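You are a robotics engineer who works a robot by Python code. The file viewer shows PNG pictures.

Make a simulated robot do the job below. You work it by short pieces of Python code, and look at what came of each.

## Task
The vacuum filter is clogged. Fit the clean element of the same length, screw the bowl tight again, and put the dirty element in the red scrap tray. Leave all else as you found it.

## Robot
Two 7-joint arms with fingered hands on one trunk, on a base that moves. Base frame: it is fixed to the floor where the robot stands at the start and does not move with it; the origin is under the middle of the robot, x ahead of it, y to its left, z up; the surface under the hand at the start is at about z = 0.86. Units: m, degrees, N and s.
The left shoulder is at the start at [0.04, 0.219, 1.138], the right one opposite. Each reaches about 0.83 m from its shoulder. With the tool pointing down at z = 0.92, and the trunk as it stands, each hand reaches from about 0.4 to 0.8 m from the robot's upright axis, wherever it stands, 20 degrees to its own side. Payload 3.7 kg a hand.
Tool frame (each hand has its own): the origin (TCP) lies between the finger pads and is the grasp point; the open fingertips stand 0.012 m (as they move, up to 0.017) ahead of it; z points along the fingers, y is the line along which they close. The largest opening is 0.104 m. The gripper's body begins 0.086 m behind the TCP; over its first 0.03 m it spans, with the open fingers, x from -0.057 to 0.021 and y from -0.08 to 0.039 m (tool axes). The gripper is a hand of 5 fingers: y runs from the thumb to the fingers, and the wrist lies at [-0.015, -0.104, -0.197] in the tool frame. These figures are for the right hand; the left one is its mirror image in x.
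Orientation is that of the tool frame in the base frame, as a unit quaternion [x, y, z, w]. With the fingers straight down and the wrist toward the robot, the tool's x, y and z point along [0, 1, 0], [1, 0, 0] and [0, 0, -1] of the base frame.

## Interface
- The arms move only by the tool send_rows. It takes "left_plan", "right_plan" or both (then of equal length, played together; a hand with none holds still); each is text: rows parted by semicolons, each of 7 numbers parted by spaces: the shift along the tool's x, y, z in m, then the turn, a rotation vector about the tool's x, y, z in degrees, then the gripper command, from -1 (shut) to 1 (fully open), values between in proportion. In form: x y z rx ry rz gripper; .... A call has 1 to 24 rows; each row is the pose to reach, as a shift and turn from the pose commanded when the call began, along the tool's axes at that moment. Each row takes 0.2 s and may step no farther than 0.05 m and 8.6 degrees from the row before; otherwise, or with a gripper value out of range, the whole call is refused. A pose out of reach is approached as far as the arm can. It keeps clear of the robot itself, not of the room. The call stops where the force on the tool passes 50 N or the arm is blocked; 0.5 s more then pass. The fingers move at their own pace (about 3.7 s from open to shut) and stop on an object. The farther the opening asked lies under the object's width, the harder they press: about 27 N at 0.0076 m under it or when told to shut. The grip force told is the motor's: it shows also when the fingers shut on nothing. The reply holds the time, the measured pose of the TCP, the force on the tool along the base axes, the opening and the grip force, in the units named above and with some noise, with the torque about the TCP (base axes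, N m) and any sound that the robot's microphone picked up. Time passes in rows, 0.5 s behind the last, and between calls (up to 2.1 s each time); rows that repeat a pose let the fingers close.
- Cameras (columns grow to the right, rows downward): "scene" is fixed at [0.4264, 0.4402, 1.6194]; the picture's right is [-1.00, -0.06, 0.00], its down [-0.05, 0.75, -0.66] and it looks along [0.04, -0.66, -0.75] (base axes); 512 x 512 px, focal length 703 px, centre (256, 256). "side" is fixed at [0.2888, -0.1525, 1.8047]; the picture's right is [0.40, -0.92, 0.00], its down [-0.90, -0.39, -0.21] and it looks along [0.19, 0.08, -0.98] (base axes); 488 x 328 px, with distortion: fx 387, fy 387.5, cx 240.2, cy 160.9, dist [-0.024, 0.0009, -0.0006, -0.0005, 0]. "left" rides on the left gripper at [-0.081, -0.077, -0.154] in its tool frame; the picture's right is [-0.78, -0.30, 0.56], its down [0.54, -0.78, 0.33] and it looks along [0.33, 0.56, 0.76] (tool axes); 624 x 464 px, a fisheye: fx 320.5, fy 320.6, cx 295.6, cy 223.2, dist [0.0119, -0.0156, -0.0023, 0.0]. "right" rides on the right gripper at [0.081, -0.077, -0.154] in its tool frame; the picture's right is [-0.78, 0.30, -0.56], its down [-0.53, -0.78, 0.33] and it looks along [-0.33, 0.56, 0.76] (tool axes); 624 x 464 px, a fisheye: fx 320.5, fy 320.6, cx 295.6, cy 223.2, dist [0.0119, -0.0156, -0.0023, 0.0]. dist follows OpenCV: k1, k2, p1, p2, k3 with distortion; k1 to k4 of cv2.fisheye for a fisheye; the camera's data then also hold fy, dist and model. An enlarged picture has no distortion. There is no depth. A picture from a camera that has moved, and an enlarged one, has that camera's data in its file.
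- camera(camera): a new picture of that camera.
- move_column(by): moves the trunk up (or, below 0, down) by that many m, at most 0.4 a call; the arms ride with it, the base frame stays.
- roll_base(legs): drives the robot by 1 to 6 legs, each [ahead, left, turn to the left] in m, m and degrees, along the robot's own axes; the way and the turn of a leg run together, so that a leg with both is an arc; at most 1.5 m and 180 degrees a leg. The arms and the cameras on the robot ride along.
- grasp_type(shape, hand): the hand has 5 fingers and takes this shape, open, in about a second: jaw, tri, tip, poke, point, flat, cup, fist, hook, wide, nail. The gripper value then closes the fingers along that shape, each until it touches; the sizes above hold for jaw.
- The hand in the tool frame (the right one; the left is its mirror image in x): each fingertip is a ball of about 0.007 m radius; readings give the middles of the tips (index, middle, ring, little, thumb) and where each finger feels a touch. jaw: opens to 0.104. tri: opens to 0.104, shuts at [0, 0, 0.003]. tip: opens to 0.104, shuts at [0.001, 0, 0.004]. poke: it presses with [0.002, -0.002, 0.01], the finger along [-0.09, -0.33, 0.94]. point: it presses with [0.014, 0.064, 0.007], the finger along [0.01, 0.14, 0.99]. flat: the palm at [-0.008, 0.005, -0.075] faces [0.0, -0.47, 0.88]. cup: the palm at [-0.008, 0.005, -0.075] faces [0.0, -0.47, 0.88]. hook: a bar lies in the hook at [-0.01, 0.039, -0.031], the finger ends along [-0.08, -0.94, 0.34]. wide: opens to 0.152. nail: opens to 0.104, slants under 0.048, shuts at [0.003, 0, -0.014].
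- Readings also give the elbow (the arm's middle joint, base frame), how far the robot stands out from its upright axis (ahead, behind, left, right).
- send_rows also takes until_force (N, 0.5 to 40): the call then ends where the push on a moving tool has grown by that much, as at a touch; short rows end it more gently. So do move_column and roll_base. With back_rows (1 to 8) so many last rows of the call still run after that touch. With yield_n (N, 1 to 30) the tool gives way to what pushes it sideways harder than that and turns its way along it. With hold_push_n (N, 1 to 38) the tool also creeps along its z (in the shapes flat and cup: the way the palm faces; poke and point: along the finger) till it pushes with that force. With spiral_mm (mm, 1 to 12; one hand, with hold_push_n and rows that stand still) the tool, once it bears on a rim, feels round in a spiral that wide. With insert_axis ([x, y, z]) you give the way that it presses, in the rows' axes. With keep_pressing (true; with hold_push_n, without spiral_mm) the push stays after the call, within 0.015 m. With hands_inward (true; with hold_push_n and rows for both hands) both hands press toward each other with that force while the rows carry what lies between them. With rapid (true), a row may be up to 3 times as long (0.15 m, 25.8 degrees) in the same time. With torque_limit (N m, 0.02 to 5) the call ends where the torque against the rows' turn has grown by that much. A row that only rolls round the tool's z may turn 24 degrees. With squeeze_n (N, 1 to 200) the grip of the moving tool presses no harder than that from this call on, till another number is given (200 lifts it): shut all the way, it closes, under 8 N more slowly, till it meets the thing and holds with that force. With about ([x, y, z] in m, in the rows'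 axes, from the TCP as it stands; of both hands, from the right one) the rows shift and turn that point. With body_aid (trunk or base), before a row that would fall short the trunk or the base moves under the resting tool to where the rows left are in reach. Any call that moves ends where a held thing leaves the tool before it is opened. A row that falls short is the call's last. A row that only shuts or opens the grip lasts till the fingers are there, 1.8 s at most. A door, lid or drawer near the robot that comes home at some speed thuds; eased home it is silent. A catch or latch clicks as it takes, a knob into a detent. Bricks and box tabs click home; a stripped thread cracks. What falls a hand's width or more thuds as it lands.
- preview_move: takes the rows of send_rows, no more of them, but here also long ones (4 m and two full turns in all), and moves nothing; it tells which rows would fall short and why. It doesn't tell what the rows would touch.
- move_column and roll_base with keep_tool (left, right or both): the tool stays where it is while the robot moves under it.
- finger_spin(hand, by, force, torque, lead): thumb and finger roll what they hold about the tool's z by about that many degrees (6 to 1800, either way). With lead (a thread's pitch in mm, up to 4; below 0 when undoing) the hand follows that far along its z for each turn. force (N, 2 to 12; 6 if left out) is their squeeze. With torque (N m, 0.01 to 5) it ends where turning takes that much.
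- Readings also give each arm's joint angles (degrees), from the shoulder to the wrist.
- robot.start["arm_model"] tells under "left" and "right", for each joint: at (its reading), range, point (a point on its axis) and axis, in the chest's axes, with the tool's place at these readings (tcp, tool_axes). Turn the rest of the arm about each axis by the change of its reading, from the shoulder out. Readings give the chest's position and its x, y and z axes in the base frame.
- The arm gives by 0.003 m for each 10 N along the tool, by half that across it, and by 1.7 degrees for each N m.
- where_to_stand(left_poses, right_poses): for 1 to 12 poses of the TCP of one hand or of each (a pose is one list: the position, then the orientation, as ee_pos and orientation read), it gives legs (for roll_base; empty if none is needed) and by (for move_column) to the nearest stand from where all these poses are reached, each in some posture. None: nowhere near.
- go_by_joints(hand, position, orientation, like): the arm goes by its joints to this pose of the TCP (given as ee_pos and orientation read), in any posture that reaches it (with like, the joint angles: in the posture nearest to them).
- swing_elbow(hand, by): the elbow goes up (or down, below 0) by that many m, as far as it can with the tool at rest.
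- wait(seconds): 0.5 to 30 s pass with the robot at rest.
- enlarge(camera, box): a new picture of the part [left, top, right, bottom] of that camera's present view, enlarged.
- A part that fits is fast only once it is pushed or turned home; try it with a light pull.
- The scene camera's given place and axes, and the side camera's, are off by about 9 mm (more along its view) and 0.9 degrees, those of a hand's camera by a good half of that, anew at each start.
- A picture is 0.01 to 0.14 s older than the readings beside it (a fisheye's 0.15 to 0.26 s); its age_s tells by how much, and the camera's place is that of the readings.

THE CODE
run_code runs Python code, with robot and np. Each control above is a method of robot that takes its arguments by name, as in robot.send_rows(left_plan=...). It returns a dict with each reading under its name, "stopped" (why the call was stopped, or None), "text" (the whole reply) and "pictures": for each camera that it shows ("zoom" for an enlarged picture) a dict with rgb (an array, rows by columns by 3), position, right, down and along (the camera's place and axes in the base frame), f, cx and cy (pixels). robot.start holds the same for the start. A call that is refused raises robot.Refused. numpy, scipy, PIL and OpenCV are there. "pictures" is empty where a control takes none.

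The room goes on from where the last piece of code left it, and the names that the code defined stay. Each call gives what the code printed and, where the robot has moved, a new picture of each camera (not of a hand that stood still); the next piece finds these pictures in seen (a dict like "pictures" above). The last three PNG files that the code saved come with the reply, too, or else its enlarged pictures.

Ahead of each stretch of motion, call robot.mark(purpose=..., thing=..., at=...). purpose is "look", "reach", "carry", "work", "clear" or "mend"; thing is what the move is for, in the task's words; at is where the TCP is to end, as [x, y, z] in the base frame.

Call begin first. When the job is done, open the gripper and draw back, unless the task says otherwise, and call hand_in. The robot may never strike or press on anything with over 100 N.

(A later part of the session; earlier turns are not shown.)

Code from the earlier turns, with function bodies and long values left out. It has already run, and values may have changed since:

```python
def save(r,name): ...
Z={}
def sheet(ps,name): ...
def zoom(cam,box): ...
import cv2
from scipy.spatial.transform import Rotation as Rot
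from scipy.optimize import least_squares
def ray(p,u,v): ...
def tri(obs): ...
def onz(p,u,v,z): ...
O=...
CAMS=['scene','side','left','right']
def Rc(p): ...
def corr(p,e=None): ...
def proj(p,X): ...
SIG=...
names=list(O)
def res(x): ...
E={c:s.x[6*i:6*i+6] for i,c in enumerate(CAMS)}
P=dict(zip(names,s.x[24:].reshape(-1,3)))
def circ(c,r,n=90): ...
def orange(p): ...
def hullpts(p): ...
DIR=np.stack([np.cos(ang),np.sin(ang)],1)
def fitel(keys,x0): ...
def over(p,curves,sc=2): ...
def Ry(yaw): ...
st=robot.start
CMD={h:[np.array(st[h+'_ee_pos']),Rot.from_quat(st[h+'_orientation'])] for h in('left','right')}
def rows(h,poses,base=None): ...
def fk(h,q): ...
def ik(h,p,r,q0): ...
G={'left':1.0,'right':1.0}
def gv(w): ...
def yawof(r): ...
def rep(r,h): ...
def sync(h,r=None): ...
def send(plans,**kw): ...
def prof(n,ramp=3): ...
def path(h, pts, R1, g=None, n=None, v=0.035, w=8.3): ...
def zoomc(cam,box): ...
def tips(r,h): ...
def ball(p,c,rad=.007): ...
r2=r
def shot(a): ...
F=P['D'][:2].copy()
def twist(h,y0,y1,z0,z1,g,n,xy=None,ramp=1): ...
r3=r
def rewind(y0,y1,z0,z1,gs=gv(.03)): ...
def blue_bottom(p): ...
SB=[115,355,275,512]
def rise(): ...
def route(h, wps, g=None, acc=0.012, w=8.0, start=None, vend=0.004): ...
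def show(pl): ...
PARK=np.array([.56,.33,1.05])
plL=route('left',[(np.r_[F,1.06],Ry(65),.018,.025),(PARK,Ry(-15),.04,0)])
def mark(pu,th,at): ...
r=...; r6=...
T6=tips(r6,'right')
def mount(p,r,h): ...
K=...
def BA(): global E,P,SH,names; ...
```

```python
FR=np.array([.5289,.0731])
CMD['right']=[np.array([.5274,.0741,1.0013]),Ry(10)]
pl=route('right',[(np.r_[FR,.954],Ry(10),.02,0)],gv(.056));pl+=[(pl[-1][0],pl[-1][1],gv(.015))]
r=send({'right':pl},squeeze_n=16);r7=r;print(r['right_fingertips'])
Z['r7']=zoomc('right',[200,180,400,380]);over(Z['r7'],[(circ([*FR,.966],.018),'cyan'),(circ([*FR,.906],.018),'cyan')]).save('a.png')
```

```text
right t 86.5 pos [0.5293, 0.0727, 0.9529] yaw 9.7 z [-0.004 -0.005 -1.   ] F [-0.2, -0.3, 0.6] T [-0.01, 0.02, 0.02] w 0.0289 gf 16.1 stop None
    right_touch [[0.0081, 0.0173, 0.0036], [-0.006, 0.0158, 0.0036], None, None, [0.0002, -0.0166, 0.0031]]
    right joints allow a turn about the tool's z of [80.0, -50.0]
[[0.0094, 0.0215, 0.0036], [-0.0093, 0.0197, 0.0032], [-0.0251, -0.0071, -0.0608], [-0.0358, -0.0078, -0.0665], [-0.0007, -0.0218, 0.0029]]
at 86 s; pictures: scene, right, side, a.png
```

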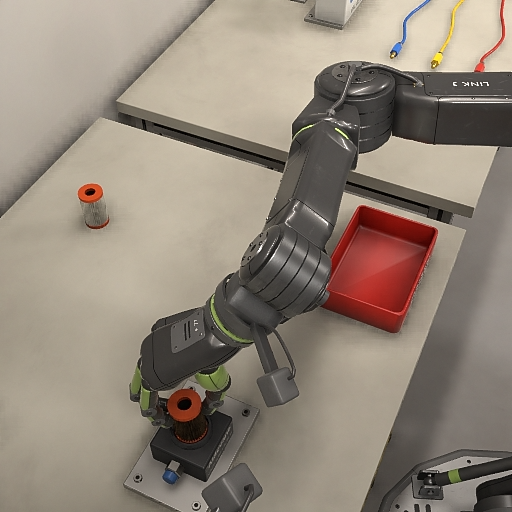

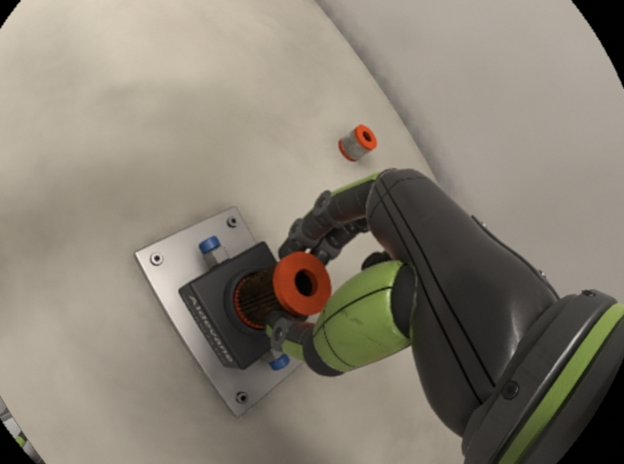

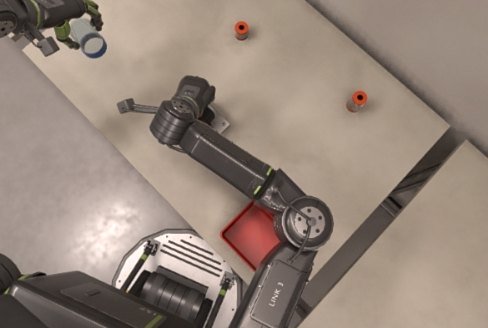

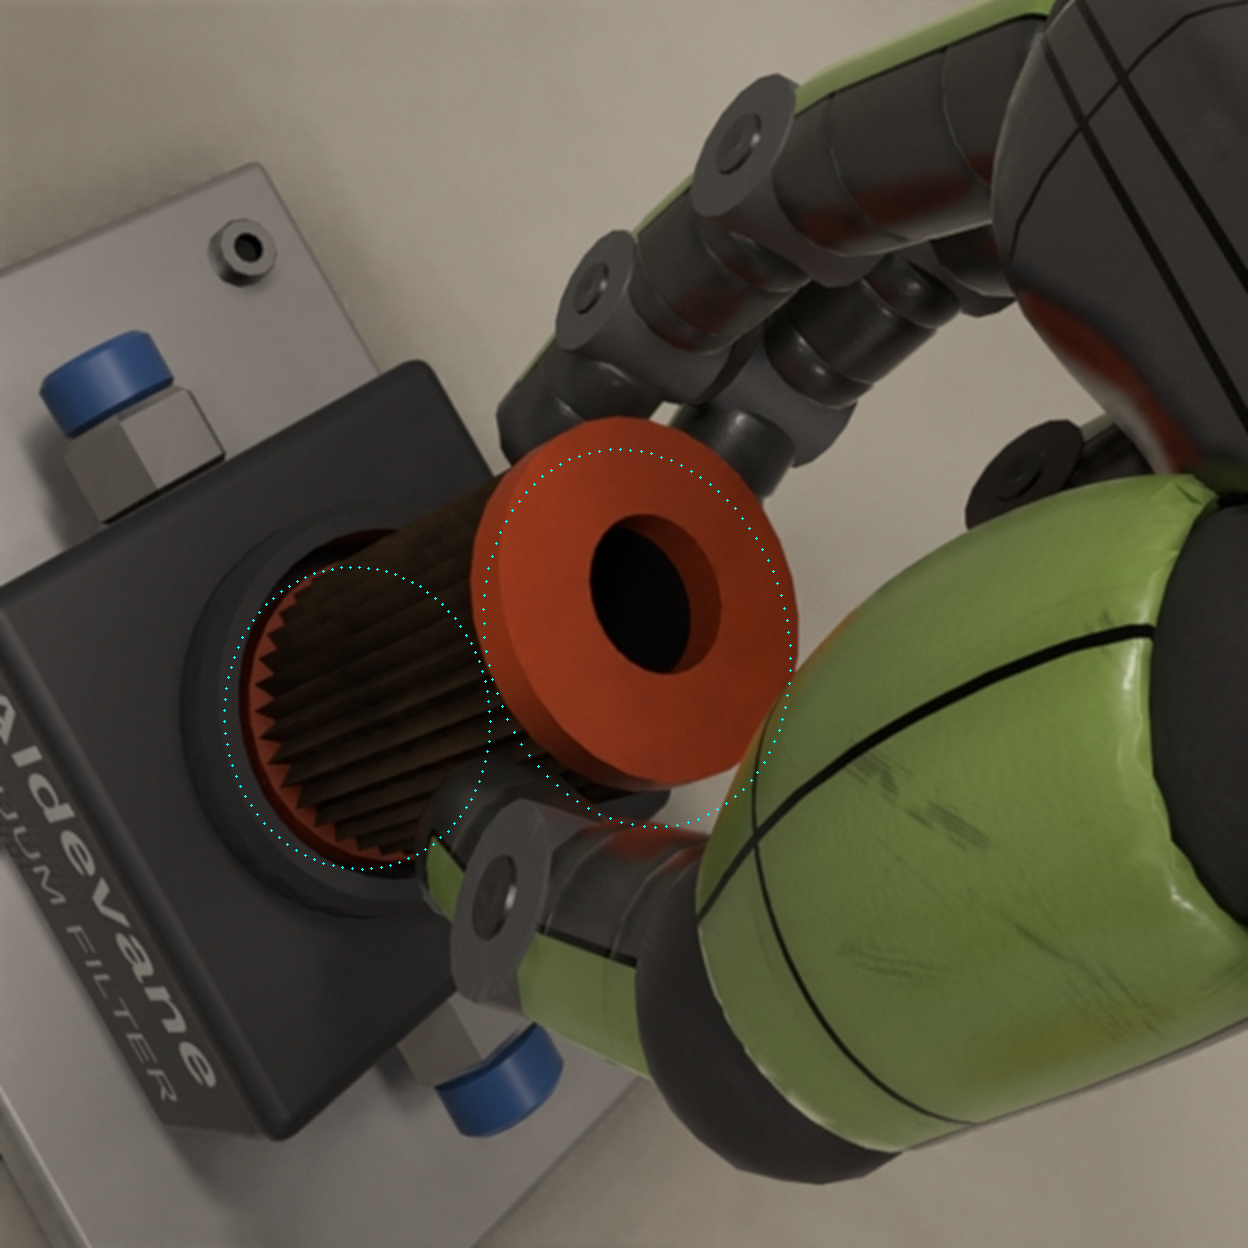

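```python
SD=np.array([.54,-.19])
mark('carry','dirty element (out of the filter, aside)',np.r_[SD,.908])
pl=route('right',[(np.r_[FR,.975],Ry(10),.006,0),(np.r_[FR,1.035],Ry(10),.02,.025),(np.r_[SD,.995],Ry(0),.035,.05),(np.r_[SD,.92],Ry(0),.025,0)]);show(pl)
pv=robot.preview_move(right_plan=rows('right',pl))['text'];print(pv)
if pv.startswith('every'):
    r=send({'right':pl});r8=r
    Z['r8']=zoomc('right',[200,180,400,380]);Z['s8']=zoomc('scene',[145,395,235,485]);Z['l8']=zoomc('left',[515,100,605,190])
    over(Z['r8'],[]).save('a.png');over(Z['s8'],[]).save('b.png');over(Z['l8'],[]).save('c.png')
```

```text
[0.5289 0.0731 0.9597] 10.0
[0.5289 0.0731 0.9656] 10.0
[0.5289 0.0731 0.9715] 10.0
[0.5289 0.0731 0.9784] 10.0
[0.5289 0.0731 0.9946] 10.0
[0.5289 0.0729 1.0143] 10.0
[0.5293 0.0628 1.0303] 9.7
[0.5305 0.035  1.0292] 8.6
[0.5319 0.0009 1.024 ] 7.3
[ 0.5334 -0.0332  1.0188] 6.0
[ 0.5348 -0.0672  1.0137] 4.7
[ 0.5363 -0.1013  1.0085] 3.4
[ 0.5377 -0.1354  1.0033] 2.1
[ 0.539  -0.1673  0.9933] 0.7
[ 0.5398 -0.1843  0.974 ] 0.0
[ 0.54   -0.1899  0.9501] 0.0
[ 0.54   -0.19    0.9293] 0.0
[ 0.54 -0.19  0.92] 0.0
every row is in reach
right fingertips at the last pose, as now bent (base frame): [[0.561, -0.18, 0.915], [0.56, -0.199, 0.916], [0.533, -0.215, 0.98], [0.532, -0.226, 0.986], [0.518, -0.19, 0.917]]
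right t 90.6 pos [0.5396, -0.1902, 0.9189] yaw 0.2 z [-0.001 -0.004 -1.   ] F [-0.2, 0.6, -1.1] T [-0.01, -0.02, -0.01] w 0.0278 gf 15.8 stop None
    right_touch [[0.0075, 0.0174, 0.0043], [-0.0073, 0.0153, 0.0034], None, None, [0.0014, -0.0173, 0.0036]]
    right joints allow a turn about the tool's z of [310.0, -30.0]
at 91 s; pictures: scene, right, side, a.png, b.png, c.png
```

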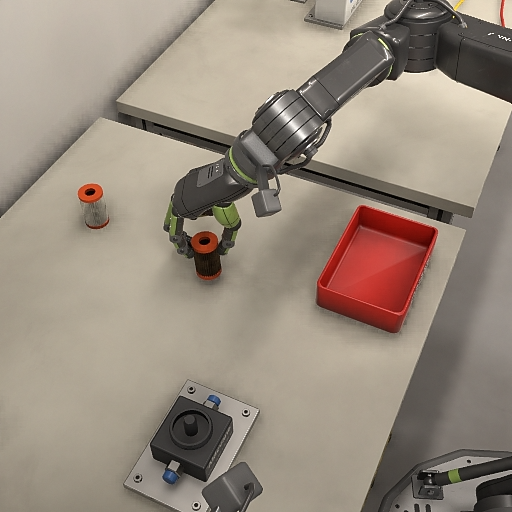

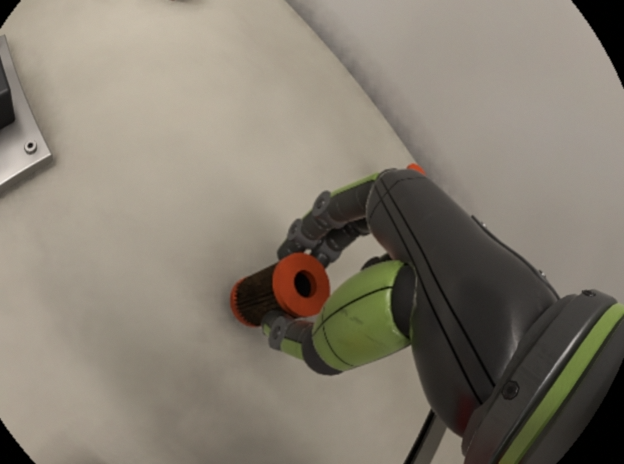

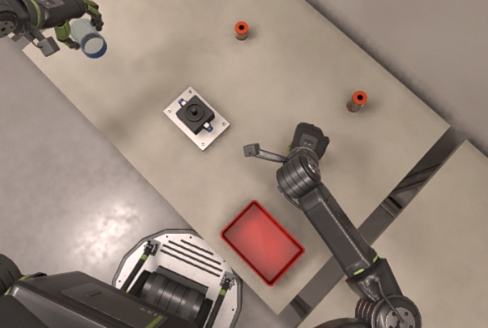

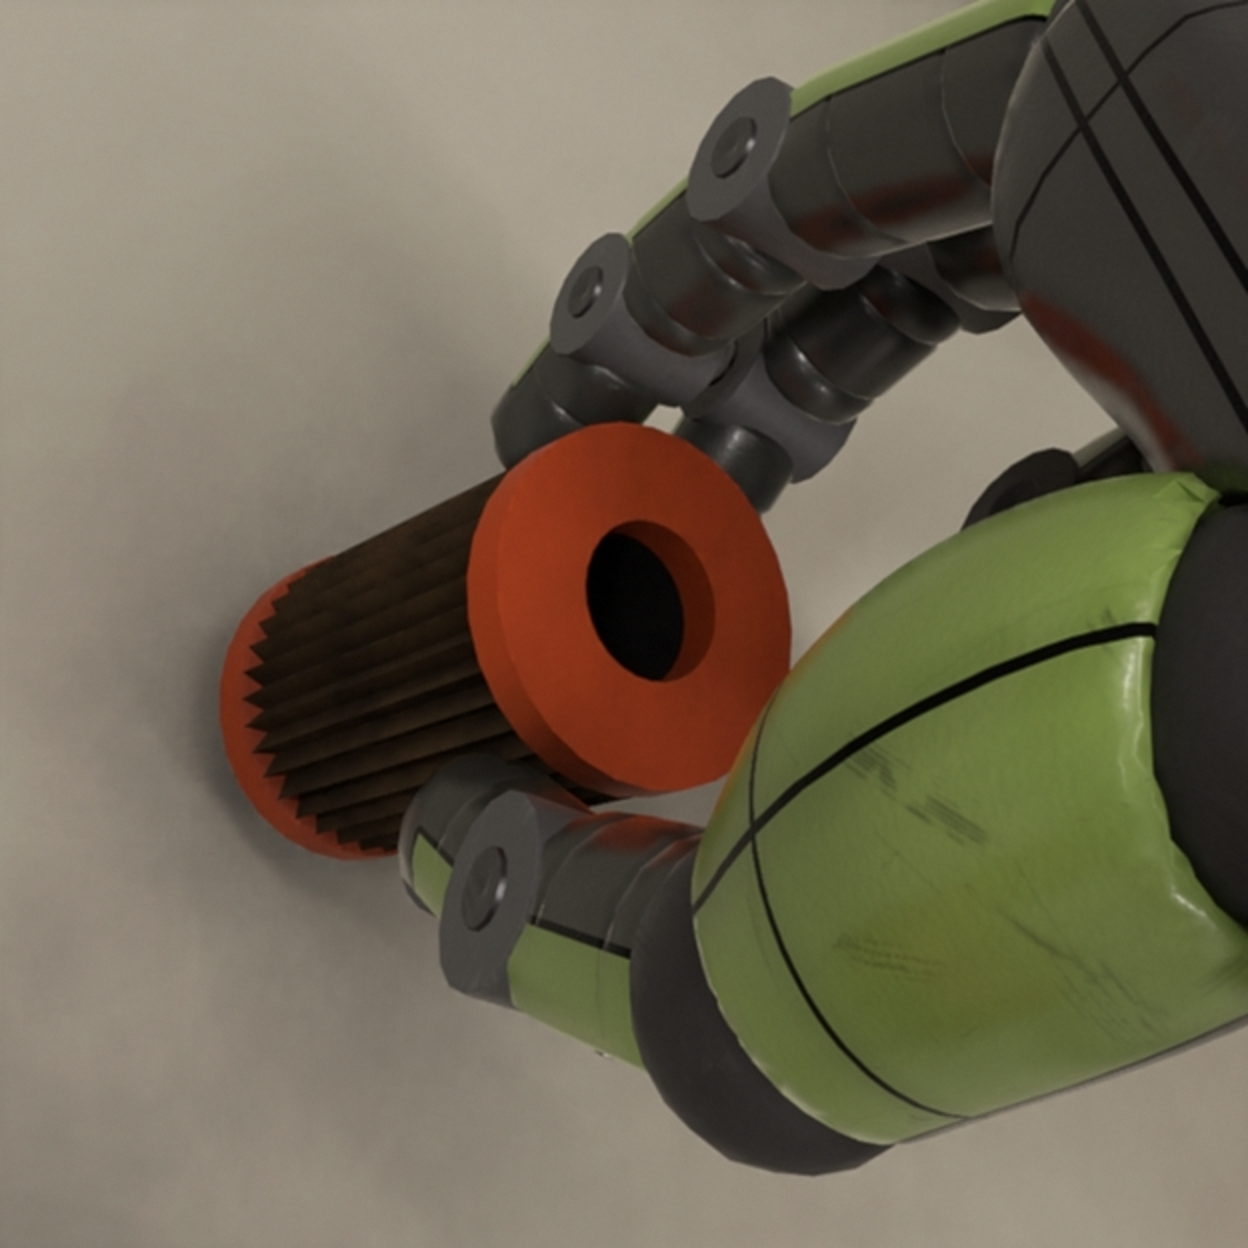

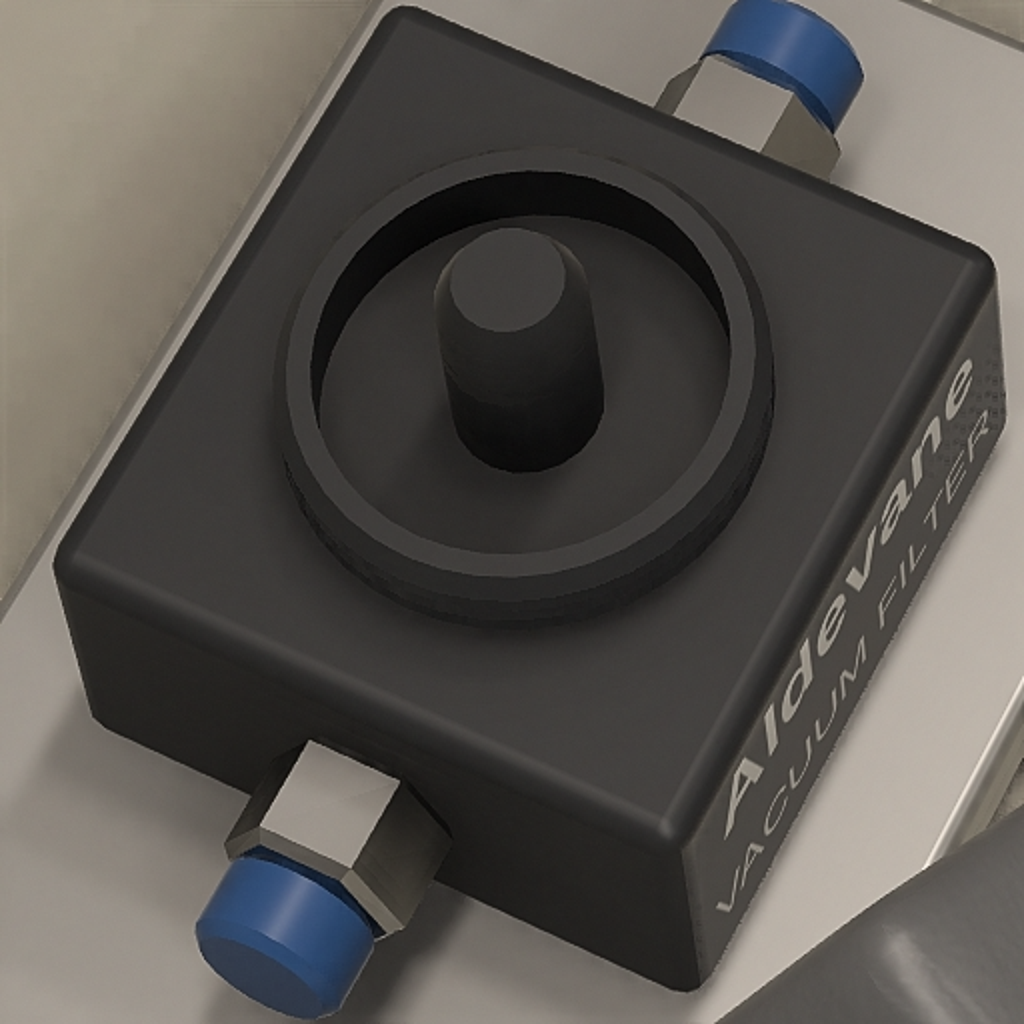

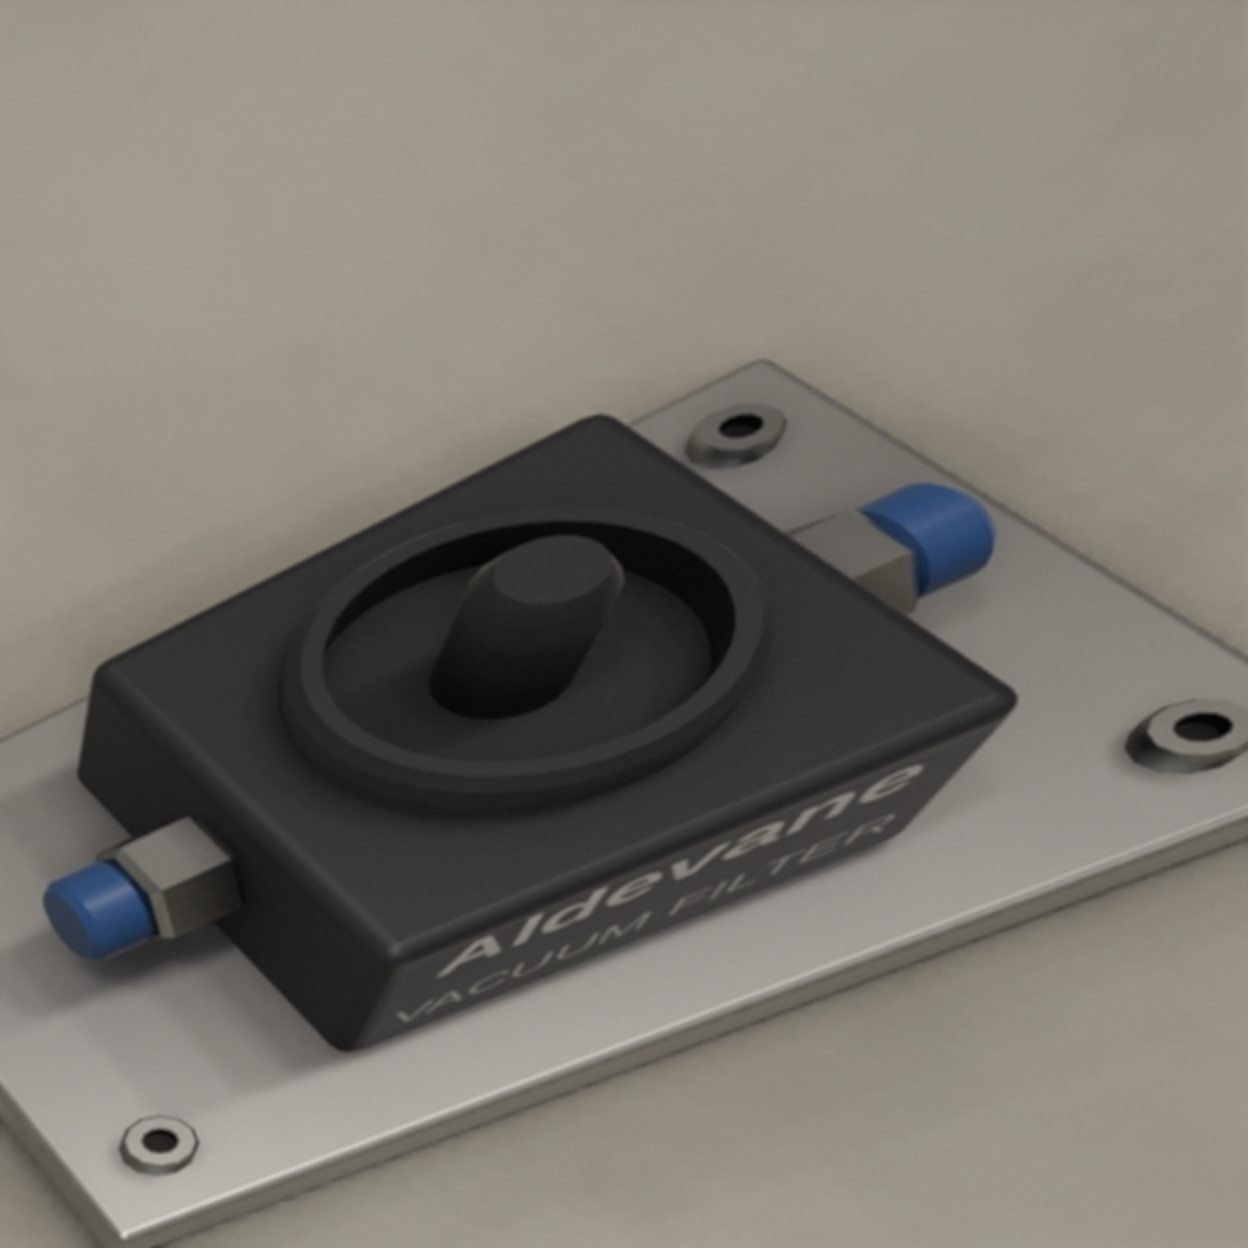

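```python
print('spigot top',tri([(corr(Z['s8']),508/2,280/2),(corr(Z['l8']),555/2,569/2)]))
pl=[(np.r_[SD,z],Ry(0),G['right']) for z in(.916,.912,.910,.9085,.907,.9055,.904)]
r=send({'right':pl},until_force=2.5)
if r['stopped']:
    PB=P['B'][:2].copy()
    mark('clear','dirty element',np.r_[SD,.96])
    p0=CMD['right'][0].copy()
    r=send({'right':[(p0,CMD['right'][1],gv(.06))]});sync('right');CMD['right'][0]=(CMD['right'][0]+p0)/2;CMD['right'][1]=Ry(0)
    mark('reach','clean element of the same length',np.r_[PB,.909])
    pl=route('right',[(np.r_[SD,.97],Ry(0),.022,.025),(np.r_[PB,.95],Ry(-15),.035,0)]);show(pl)
    pv=robot.preview_move(right_plan=rows('right',pl))['text'];print(pv)
    if pv.startswith('every'):
        r=send({'right':pl});r9=r
        Z['r9']=zoomc('right',[200,200,360,360]);Z['s9']=zoomc('scene',[30,130,160,260]);T9=tips(r,'right')
        for k,n in zip(['r9','s9'],'ab'):
            p=Z[k];over(p,[(ball(p,T9[i]),'yellow') for i in(0,1,4)]+[(circ(P['B'],.018),'cyan'),(circ(P['B']-[0,0,.06],.018),'cyan')]).save(n+'.png')
```

```text
spigot top (array([0.5306, 0.0624, 0.9116]), [0.001, 0.001])
right t 92.6 pos [0.5402, -0.1901, 0.9077] yaw 0.1 z [-0.001 -0.004 -1.   ] F [-0.2, 0.3, 0.9] T [0.0, -0.02, -0.01] w 0.0278 gf 16.1 stop stopped in row 7 (right hand): the force on the tool changed by as much as was asked; the commanded pose now lies on the row's line, as far along as the tool got
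    right_touch [[0.0076, 0.0168, 0.0051], [-0.0073, 0.0156, 0.003], None, None, [0.0006, -0.0173, 0.0033]]
    right joints allow a turn about the tool's z of [310.0, -30.0]
    stopped in row 7 (right hand) the force on the tool changed by as much as was asked; the commanded pose now lies on the row's line, as far along as the tool got
right t 94.1 pos [0.54, -0.1897, 0.9074] yaw 0.1 z [-0.001 -0.004 -1.   ] F [0.6, 0.2, -0.2] T [0.0, 0.01, 0.01] w 0.0591 gf 0.1 stop None
    right_mean force [0.25, 0.07, 0.15]
    right joints allow a turn about the tool's z of [310.0, -30.0]
[ 0.5401 -0.1899  0.9162] 0.0
[ 0.5401 -0.1899  0.9346] 0.0
[ 0.5412 -0.1906  0.955 ] 0.0
[ 0.5554 -0.1983  0.9676] -1.3
[ 0.5822 -0.2126  0.9653] -3.6
[ 0.6108 -0.2279  0.962 ] -6.0
[ 0.6394 -0.2433  0.9588] -8.4
[ 0.668  -0.2586  0.9556] -10.8
[ 0.6937 -0.2723  0.9527] -12.9
[ 0.7105 -0.2813  0.9509] -14.4
[ 0.7181 -0.2854  0.95  ] -15.0
every row is in reach
right fingertips at the last pose, as now bent (base frame): [[0.756, -0.286, 0.945], [0.751, -0.303, 0.945], [0.704, -0.308, 1.005], [0.7, -0.319, 1.012], [0.681, -0.276, 0.946]]
right t 96.7 pos [0.7172, -0.2873, 0.9504] yaw -14.9 z [-0.002 -0.001 -1.   ] F [0.4, 0.7, -1.1] T [0.02, 0.05, 0.02] w 0.0591 gf 0.0 stop None
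    right joints allow a turn about the tool's z of [40.0, -20.0]
at 97 s; pictures: scene, right, side, a.png, b.png
```

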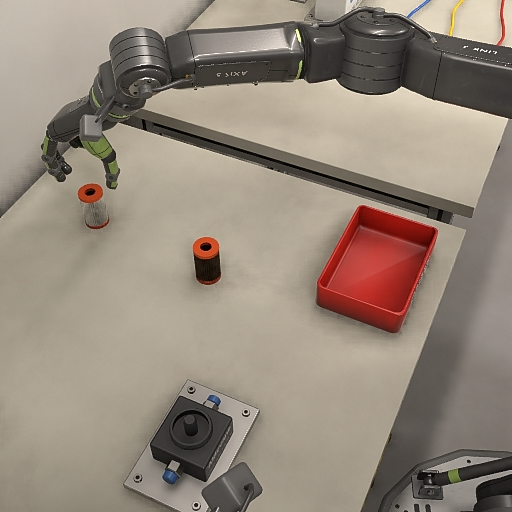

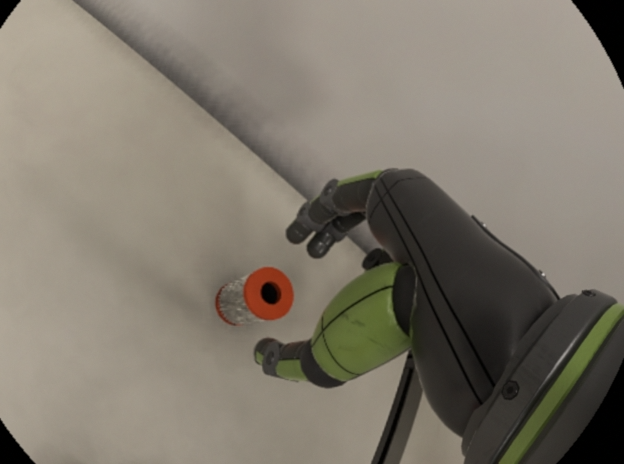

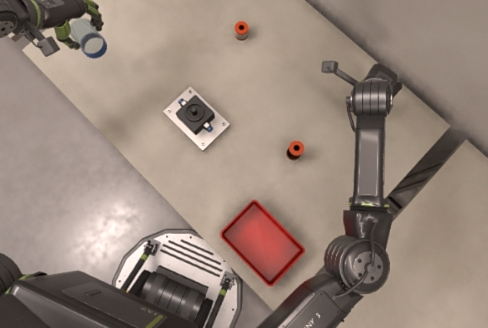

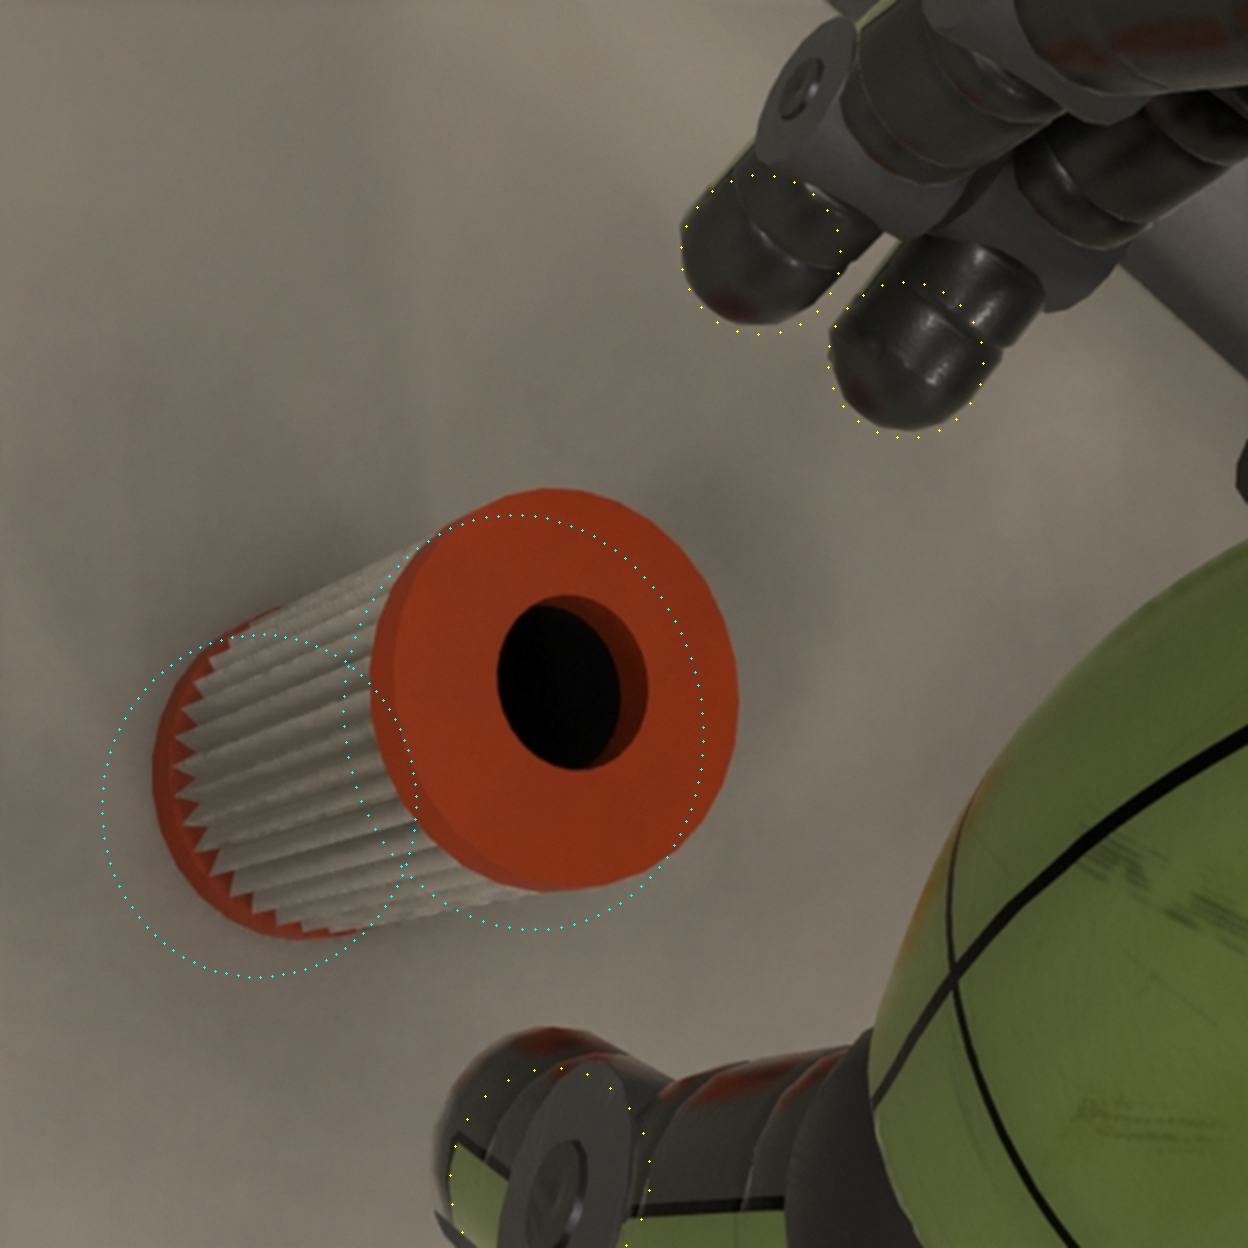

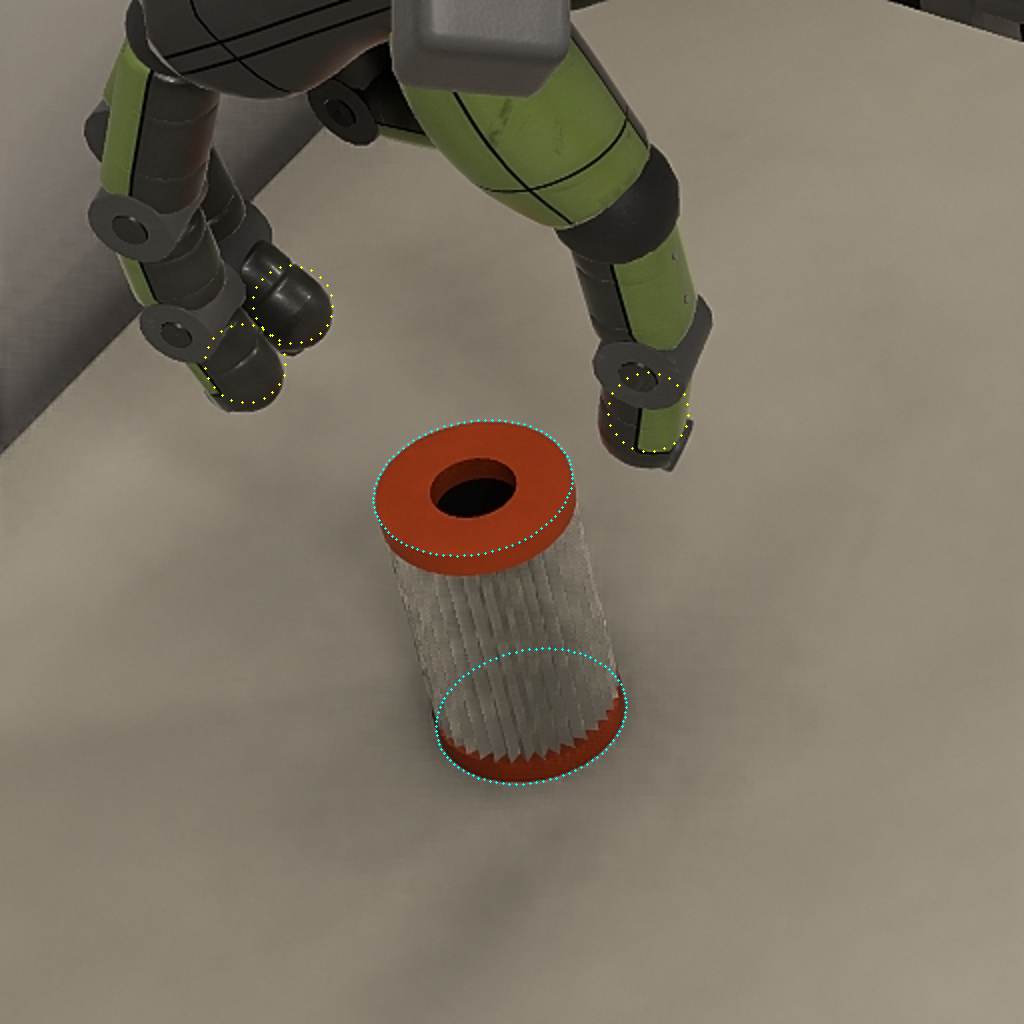

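```python
print(tri([(corr(Z['r9']),573/2,682/2),(corr(Z['s9']),473.5/2,488/2)]))
for z in(.92,.917,.914): print(onz(corr(Z['r9']),573/2,682/2,z))
print(mount(Z['r9'],r9,'right'))
def fitcyl(keys,x0,tilt=False,fixz=None):
    S=[(corr(Z[k]),(hullpts(Z[k])@DIR.T).max(0)+.5) for k in keys]
    def r(x):
        X=np.r_[circ([0,0,0],.018),circ([0,0,-.06],.018)]
        if tilt: X=Rot.from_rotvec([x[3],x[4],0]).apply(X)
        X=X+x[:3]
        return np.concatenate([(proj(q,X)@DIR.T).max(0)-h for q,h in S]+([[(x[2]-fixz)*1e5]] if fixz else []))
    s=least_squares(r,np.r_[x0,0,0] if tilt else x0,x_scale=.001,loss='soft_l1');return s.x,np.std(s.fun)
def hullpts(p):
    a=p['rgb'].astype(float);m=((a[...,0]>1.9*a[...,1])&(a[...,0]>75)).astype(np.uint8);m=cv2.morphologyEx(m,cv2.MORPH_OPEN,np.ones((3,3)))
    if 'roi' in p: m=m*p['roi']
    y,x=np.nonzero(m);return np.stack([x+.5,y+.5],1)
def roi(k,top,pad=.007):
    p=Z[k];X=np.r_[circ(top,.018+pad),circ(np.array(top)-[0,0,.06],.018+pad)];m=np.zeros(p['rgb'].shape[:2],np.uint8)
    cv2.fillConvexPoly(m,cv2.convexHull(proj(corr(p),X).astype(np.int32)),1);p['roi']=m
roi('r9',P['B']);roi('s9',P['B'])
print(fitcyl(['r9'],P['B']),fitcyl(['r9'],P['B'],True),fitcyl(['r9','s9'],P['B']),sep='\n')
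Z['sD']=zoomc('scene',[164,218,249,303]);Z['dD']=zoomc('side',[268,122,323,177]);PD=fitcyl(['sD','dD'],np.r_[SD,.92]);print(PD)
print(fitel(['sD','dD'],np.r_[SD,.92,.018,.06]),fitel(['sB','dB'],np.r_[P['B'],.018,.06]))
```

```text
(array([ 0.7229, -0.2936,  0.9119]), [0.0015, 0.0015])
[ 0.722 -0.289  0.92 ]
[ 0.7228 -0.2906  0.917 ]
[ 0.7237 -0.2922  0.914 ]
(array([ 0.0808, -0.0781, -0.1534]), array([-0.3332,  0.5566,  0.7611]))
(array([ 0.7232, -0.2913,  0.9163]), np.float64(0.45251877308634064))
(array([ 0.7231, -0.2911,  0.9165, -0.0022, -0.    ]), np.float64(0.4373491693561917))
(array([ 0.7232, -0.2919,  0.9149]), np.float64(4.260160268866394))
(array([ 0.5399, -0.1887,  0.9198]), np.float64(0.6637292063191702))
(array([ 0.5398, -0.1886,  0.9202,  0.0176,  0.0602]), np.float64(0.6179076317258834)) (array([ 0.7179, -0.2851,  0.9205,  0.0176,  0.06  ]), np.float64(0.8325595505853969))
at 97 s; pictures: 098_zoom.png, 099_zoom.png
```

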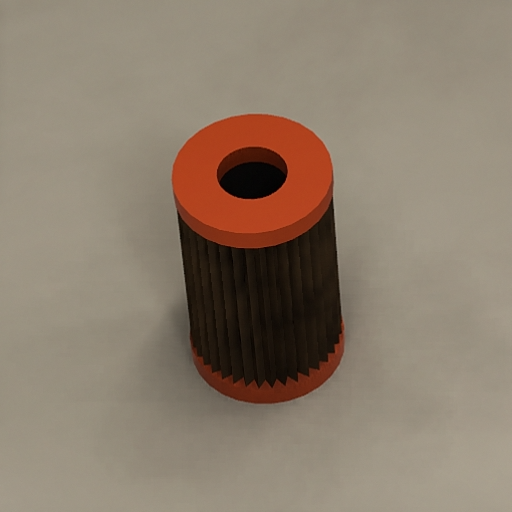

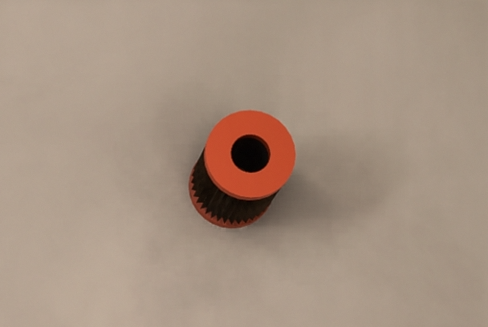

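```python
r=robot.wait(seconds=0.5);rep(r,'right')
Z['r9b']=zoomc('right',[200,200,360,360]);roi('r9b',P['B']);print(Z['r9b']['position'],Z['r9']['position'],Z['r9b']['age_s'])
print(fitcyl(['r9b'],P['B']),fitcyl(['r9b'],P['B'],fixz=.92))
over(Z['r9b'],[(circ(P['B'],.018),'cyan'),(circ(P['B']-[0,0,.06],.018),'cyan')],1).save('a.png')
```

```text
right t 97.2 pos [0.7176, -0.287, 0.9504] yaw -15.0 z [ 0.001 -0.002 -1.   ] F [0.2, 0.1, -1.1] T [-0.02, 0.0, 0.01] w 0.0591 gf 0.0 stop None
    right_mean force [0.18, 0.22, -0.11]
[ 0.6633 -0.1885  1.1031] [ 0.6627 -0.189   1.1038] 0.227
(array([ 0.7206, -0.289 ,  0.9166]), np.float64(0.6842419381005415)) (array([ 0.7199, -0.2875,  0.92  ]), np.float64(0.9012426397531329))
at 97 s; pictures: scene, side, a.png
```

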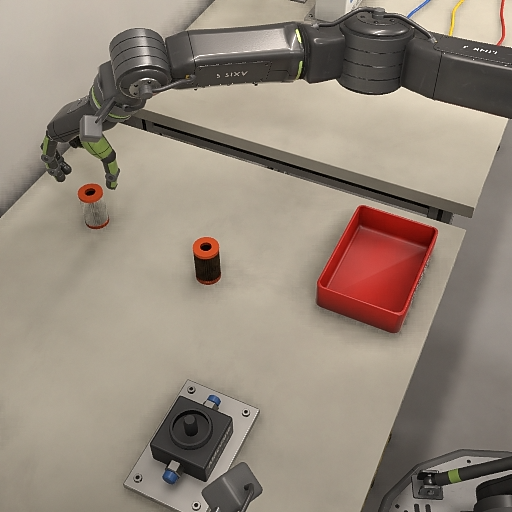

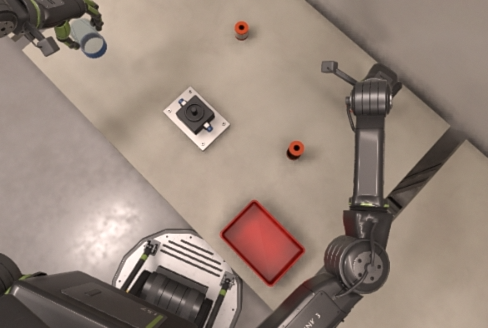

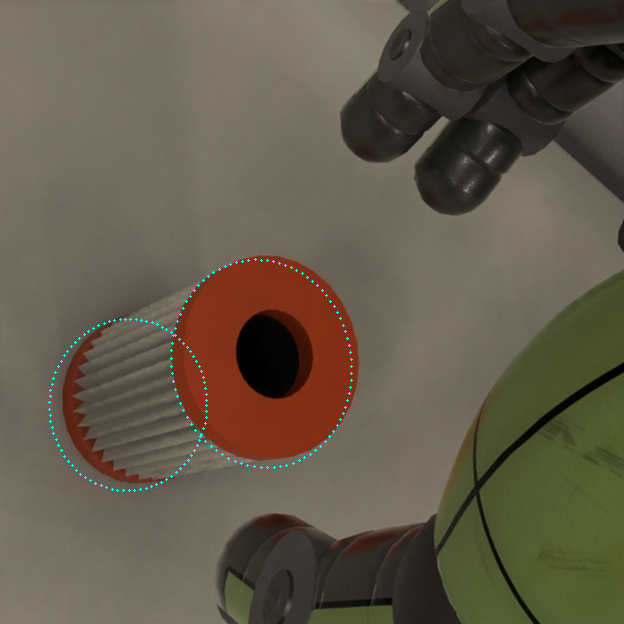

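```python
PB=np.array([.7190,-.2865]);CMD['right']=[np.array([.7176,-.2868,.9502]),Ry(-15)]
pl=route('right',[(np.r_[PB,.909],Ry(-15),.02,0)],gv(.056));pl+=[(pl[-1][0],pl[-1][1],gv(.015))]
r=send({'right':pl},squeeze_n=12);print(r['right_fingertips'])
if r['stopped'] is None and .024<r['right_width']<.037 and r['right_gripper_force']>6:
    mark('carry','clean element',np.r_[FR,.955])
    pl=route('right',[(np.r_[PB,.985],Ry(-15),.022,.05),(np.r_[FR,1.02],Ry(10),.035,.025),(np.r_[FR,.992],Ry(10),.015,0)]);pl+=pl[-1:];print(len(pl))
    pv=robot.preview_move(right_plan=rows('right',pl))['text'];print(pv)
    if pv.startswith('every'):
        r=send({'right':pl});r10=r
        Z['r10']=zoomc('right',[170,190,370,390]);Z['s10']=zoomc('scene',[130,355,250,475]);Z['l10']=zoomc('left',[505,55,624,185])
        for k,n in zip(['r10','s10','l10'],'abc'):
            over(Z[k],[(circ([*FR,1.003],.018),'cyan'),(circ([*FR,.943],.018),'cyan'),(circ([*FR,.915],.0225),'yellow')]).save(n+'.png')
```

```text
right t 99.5 pos [0.7191, -0.285, 0.9085] yaw -15.0 z [ 0.001 -0.002 -1.   ] F [0.1, -0.1, 0.5] T [0.0, -0.02, -0.05] w 0.0281 gf 8.8 stop None
    right_touch [[0.0068, 0.0158, 0.004], [-0.0065, 0.0165, 0.0039], None, None, [0.0004, -0.0186, 0.0031]]
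    right joints allow a turn about the tool's z of [40.0, -20.0]
[[0.009, 0.0207, 0.0032], [-0.0086, 0.0208, 0.0047], [-0.0253, -0.0073, -0.0597], [-0.0364, -0.0077, -0.0665], [-0.0005, -0.0246, 0.0029]]
19
every row is in reach
right fingertips at the last pose, as now bent (base frame): [[0.547, 0.087, 0.987], [0.551, 0.069, 0.987], [0.527, 0.049, 1.051], [0.528, 0.038, 1.057], [0.506, 0.07, 0.988]]
right t 103.6 pos [0.5296, 0.0766, 0.9901] yaw 9.8 z [-0.005  0.004 -1.   ] F [-0.2, 1.0, 0.2] T [-0.03, 0.0, 0.01] w 0.0283 gf 11.4 stop None
    right_touch [[0.0061, 0.0155, 0.0038], [-0.0069, 0.0157, 0.0041], None, None, [0.0008, -0.0184, 0.0031]]
    right joints allow a turn about the tool's z of [80.0, -40.0]
at 104 s; pictures: scene, right, side, a.png, b.png, c.png
```

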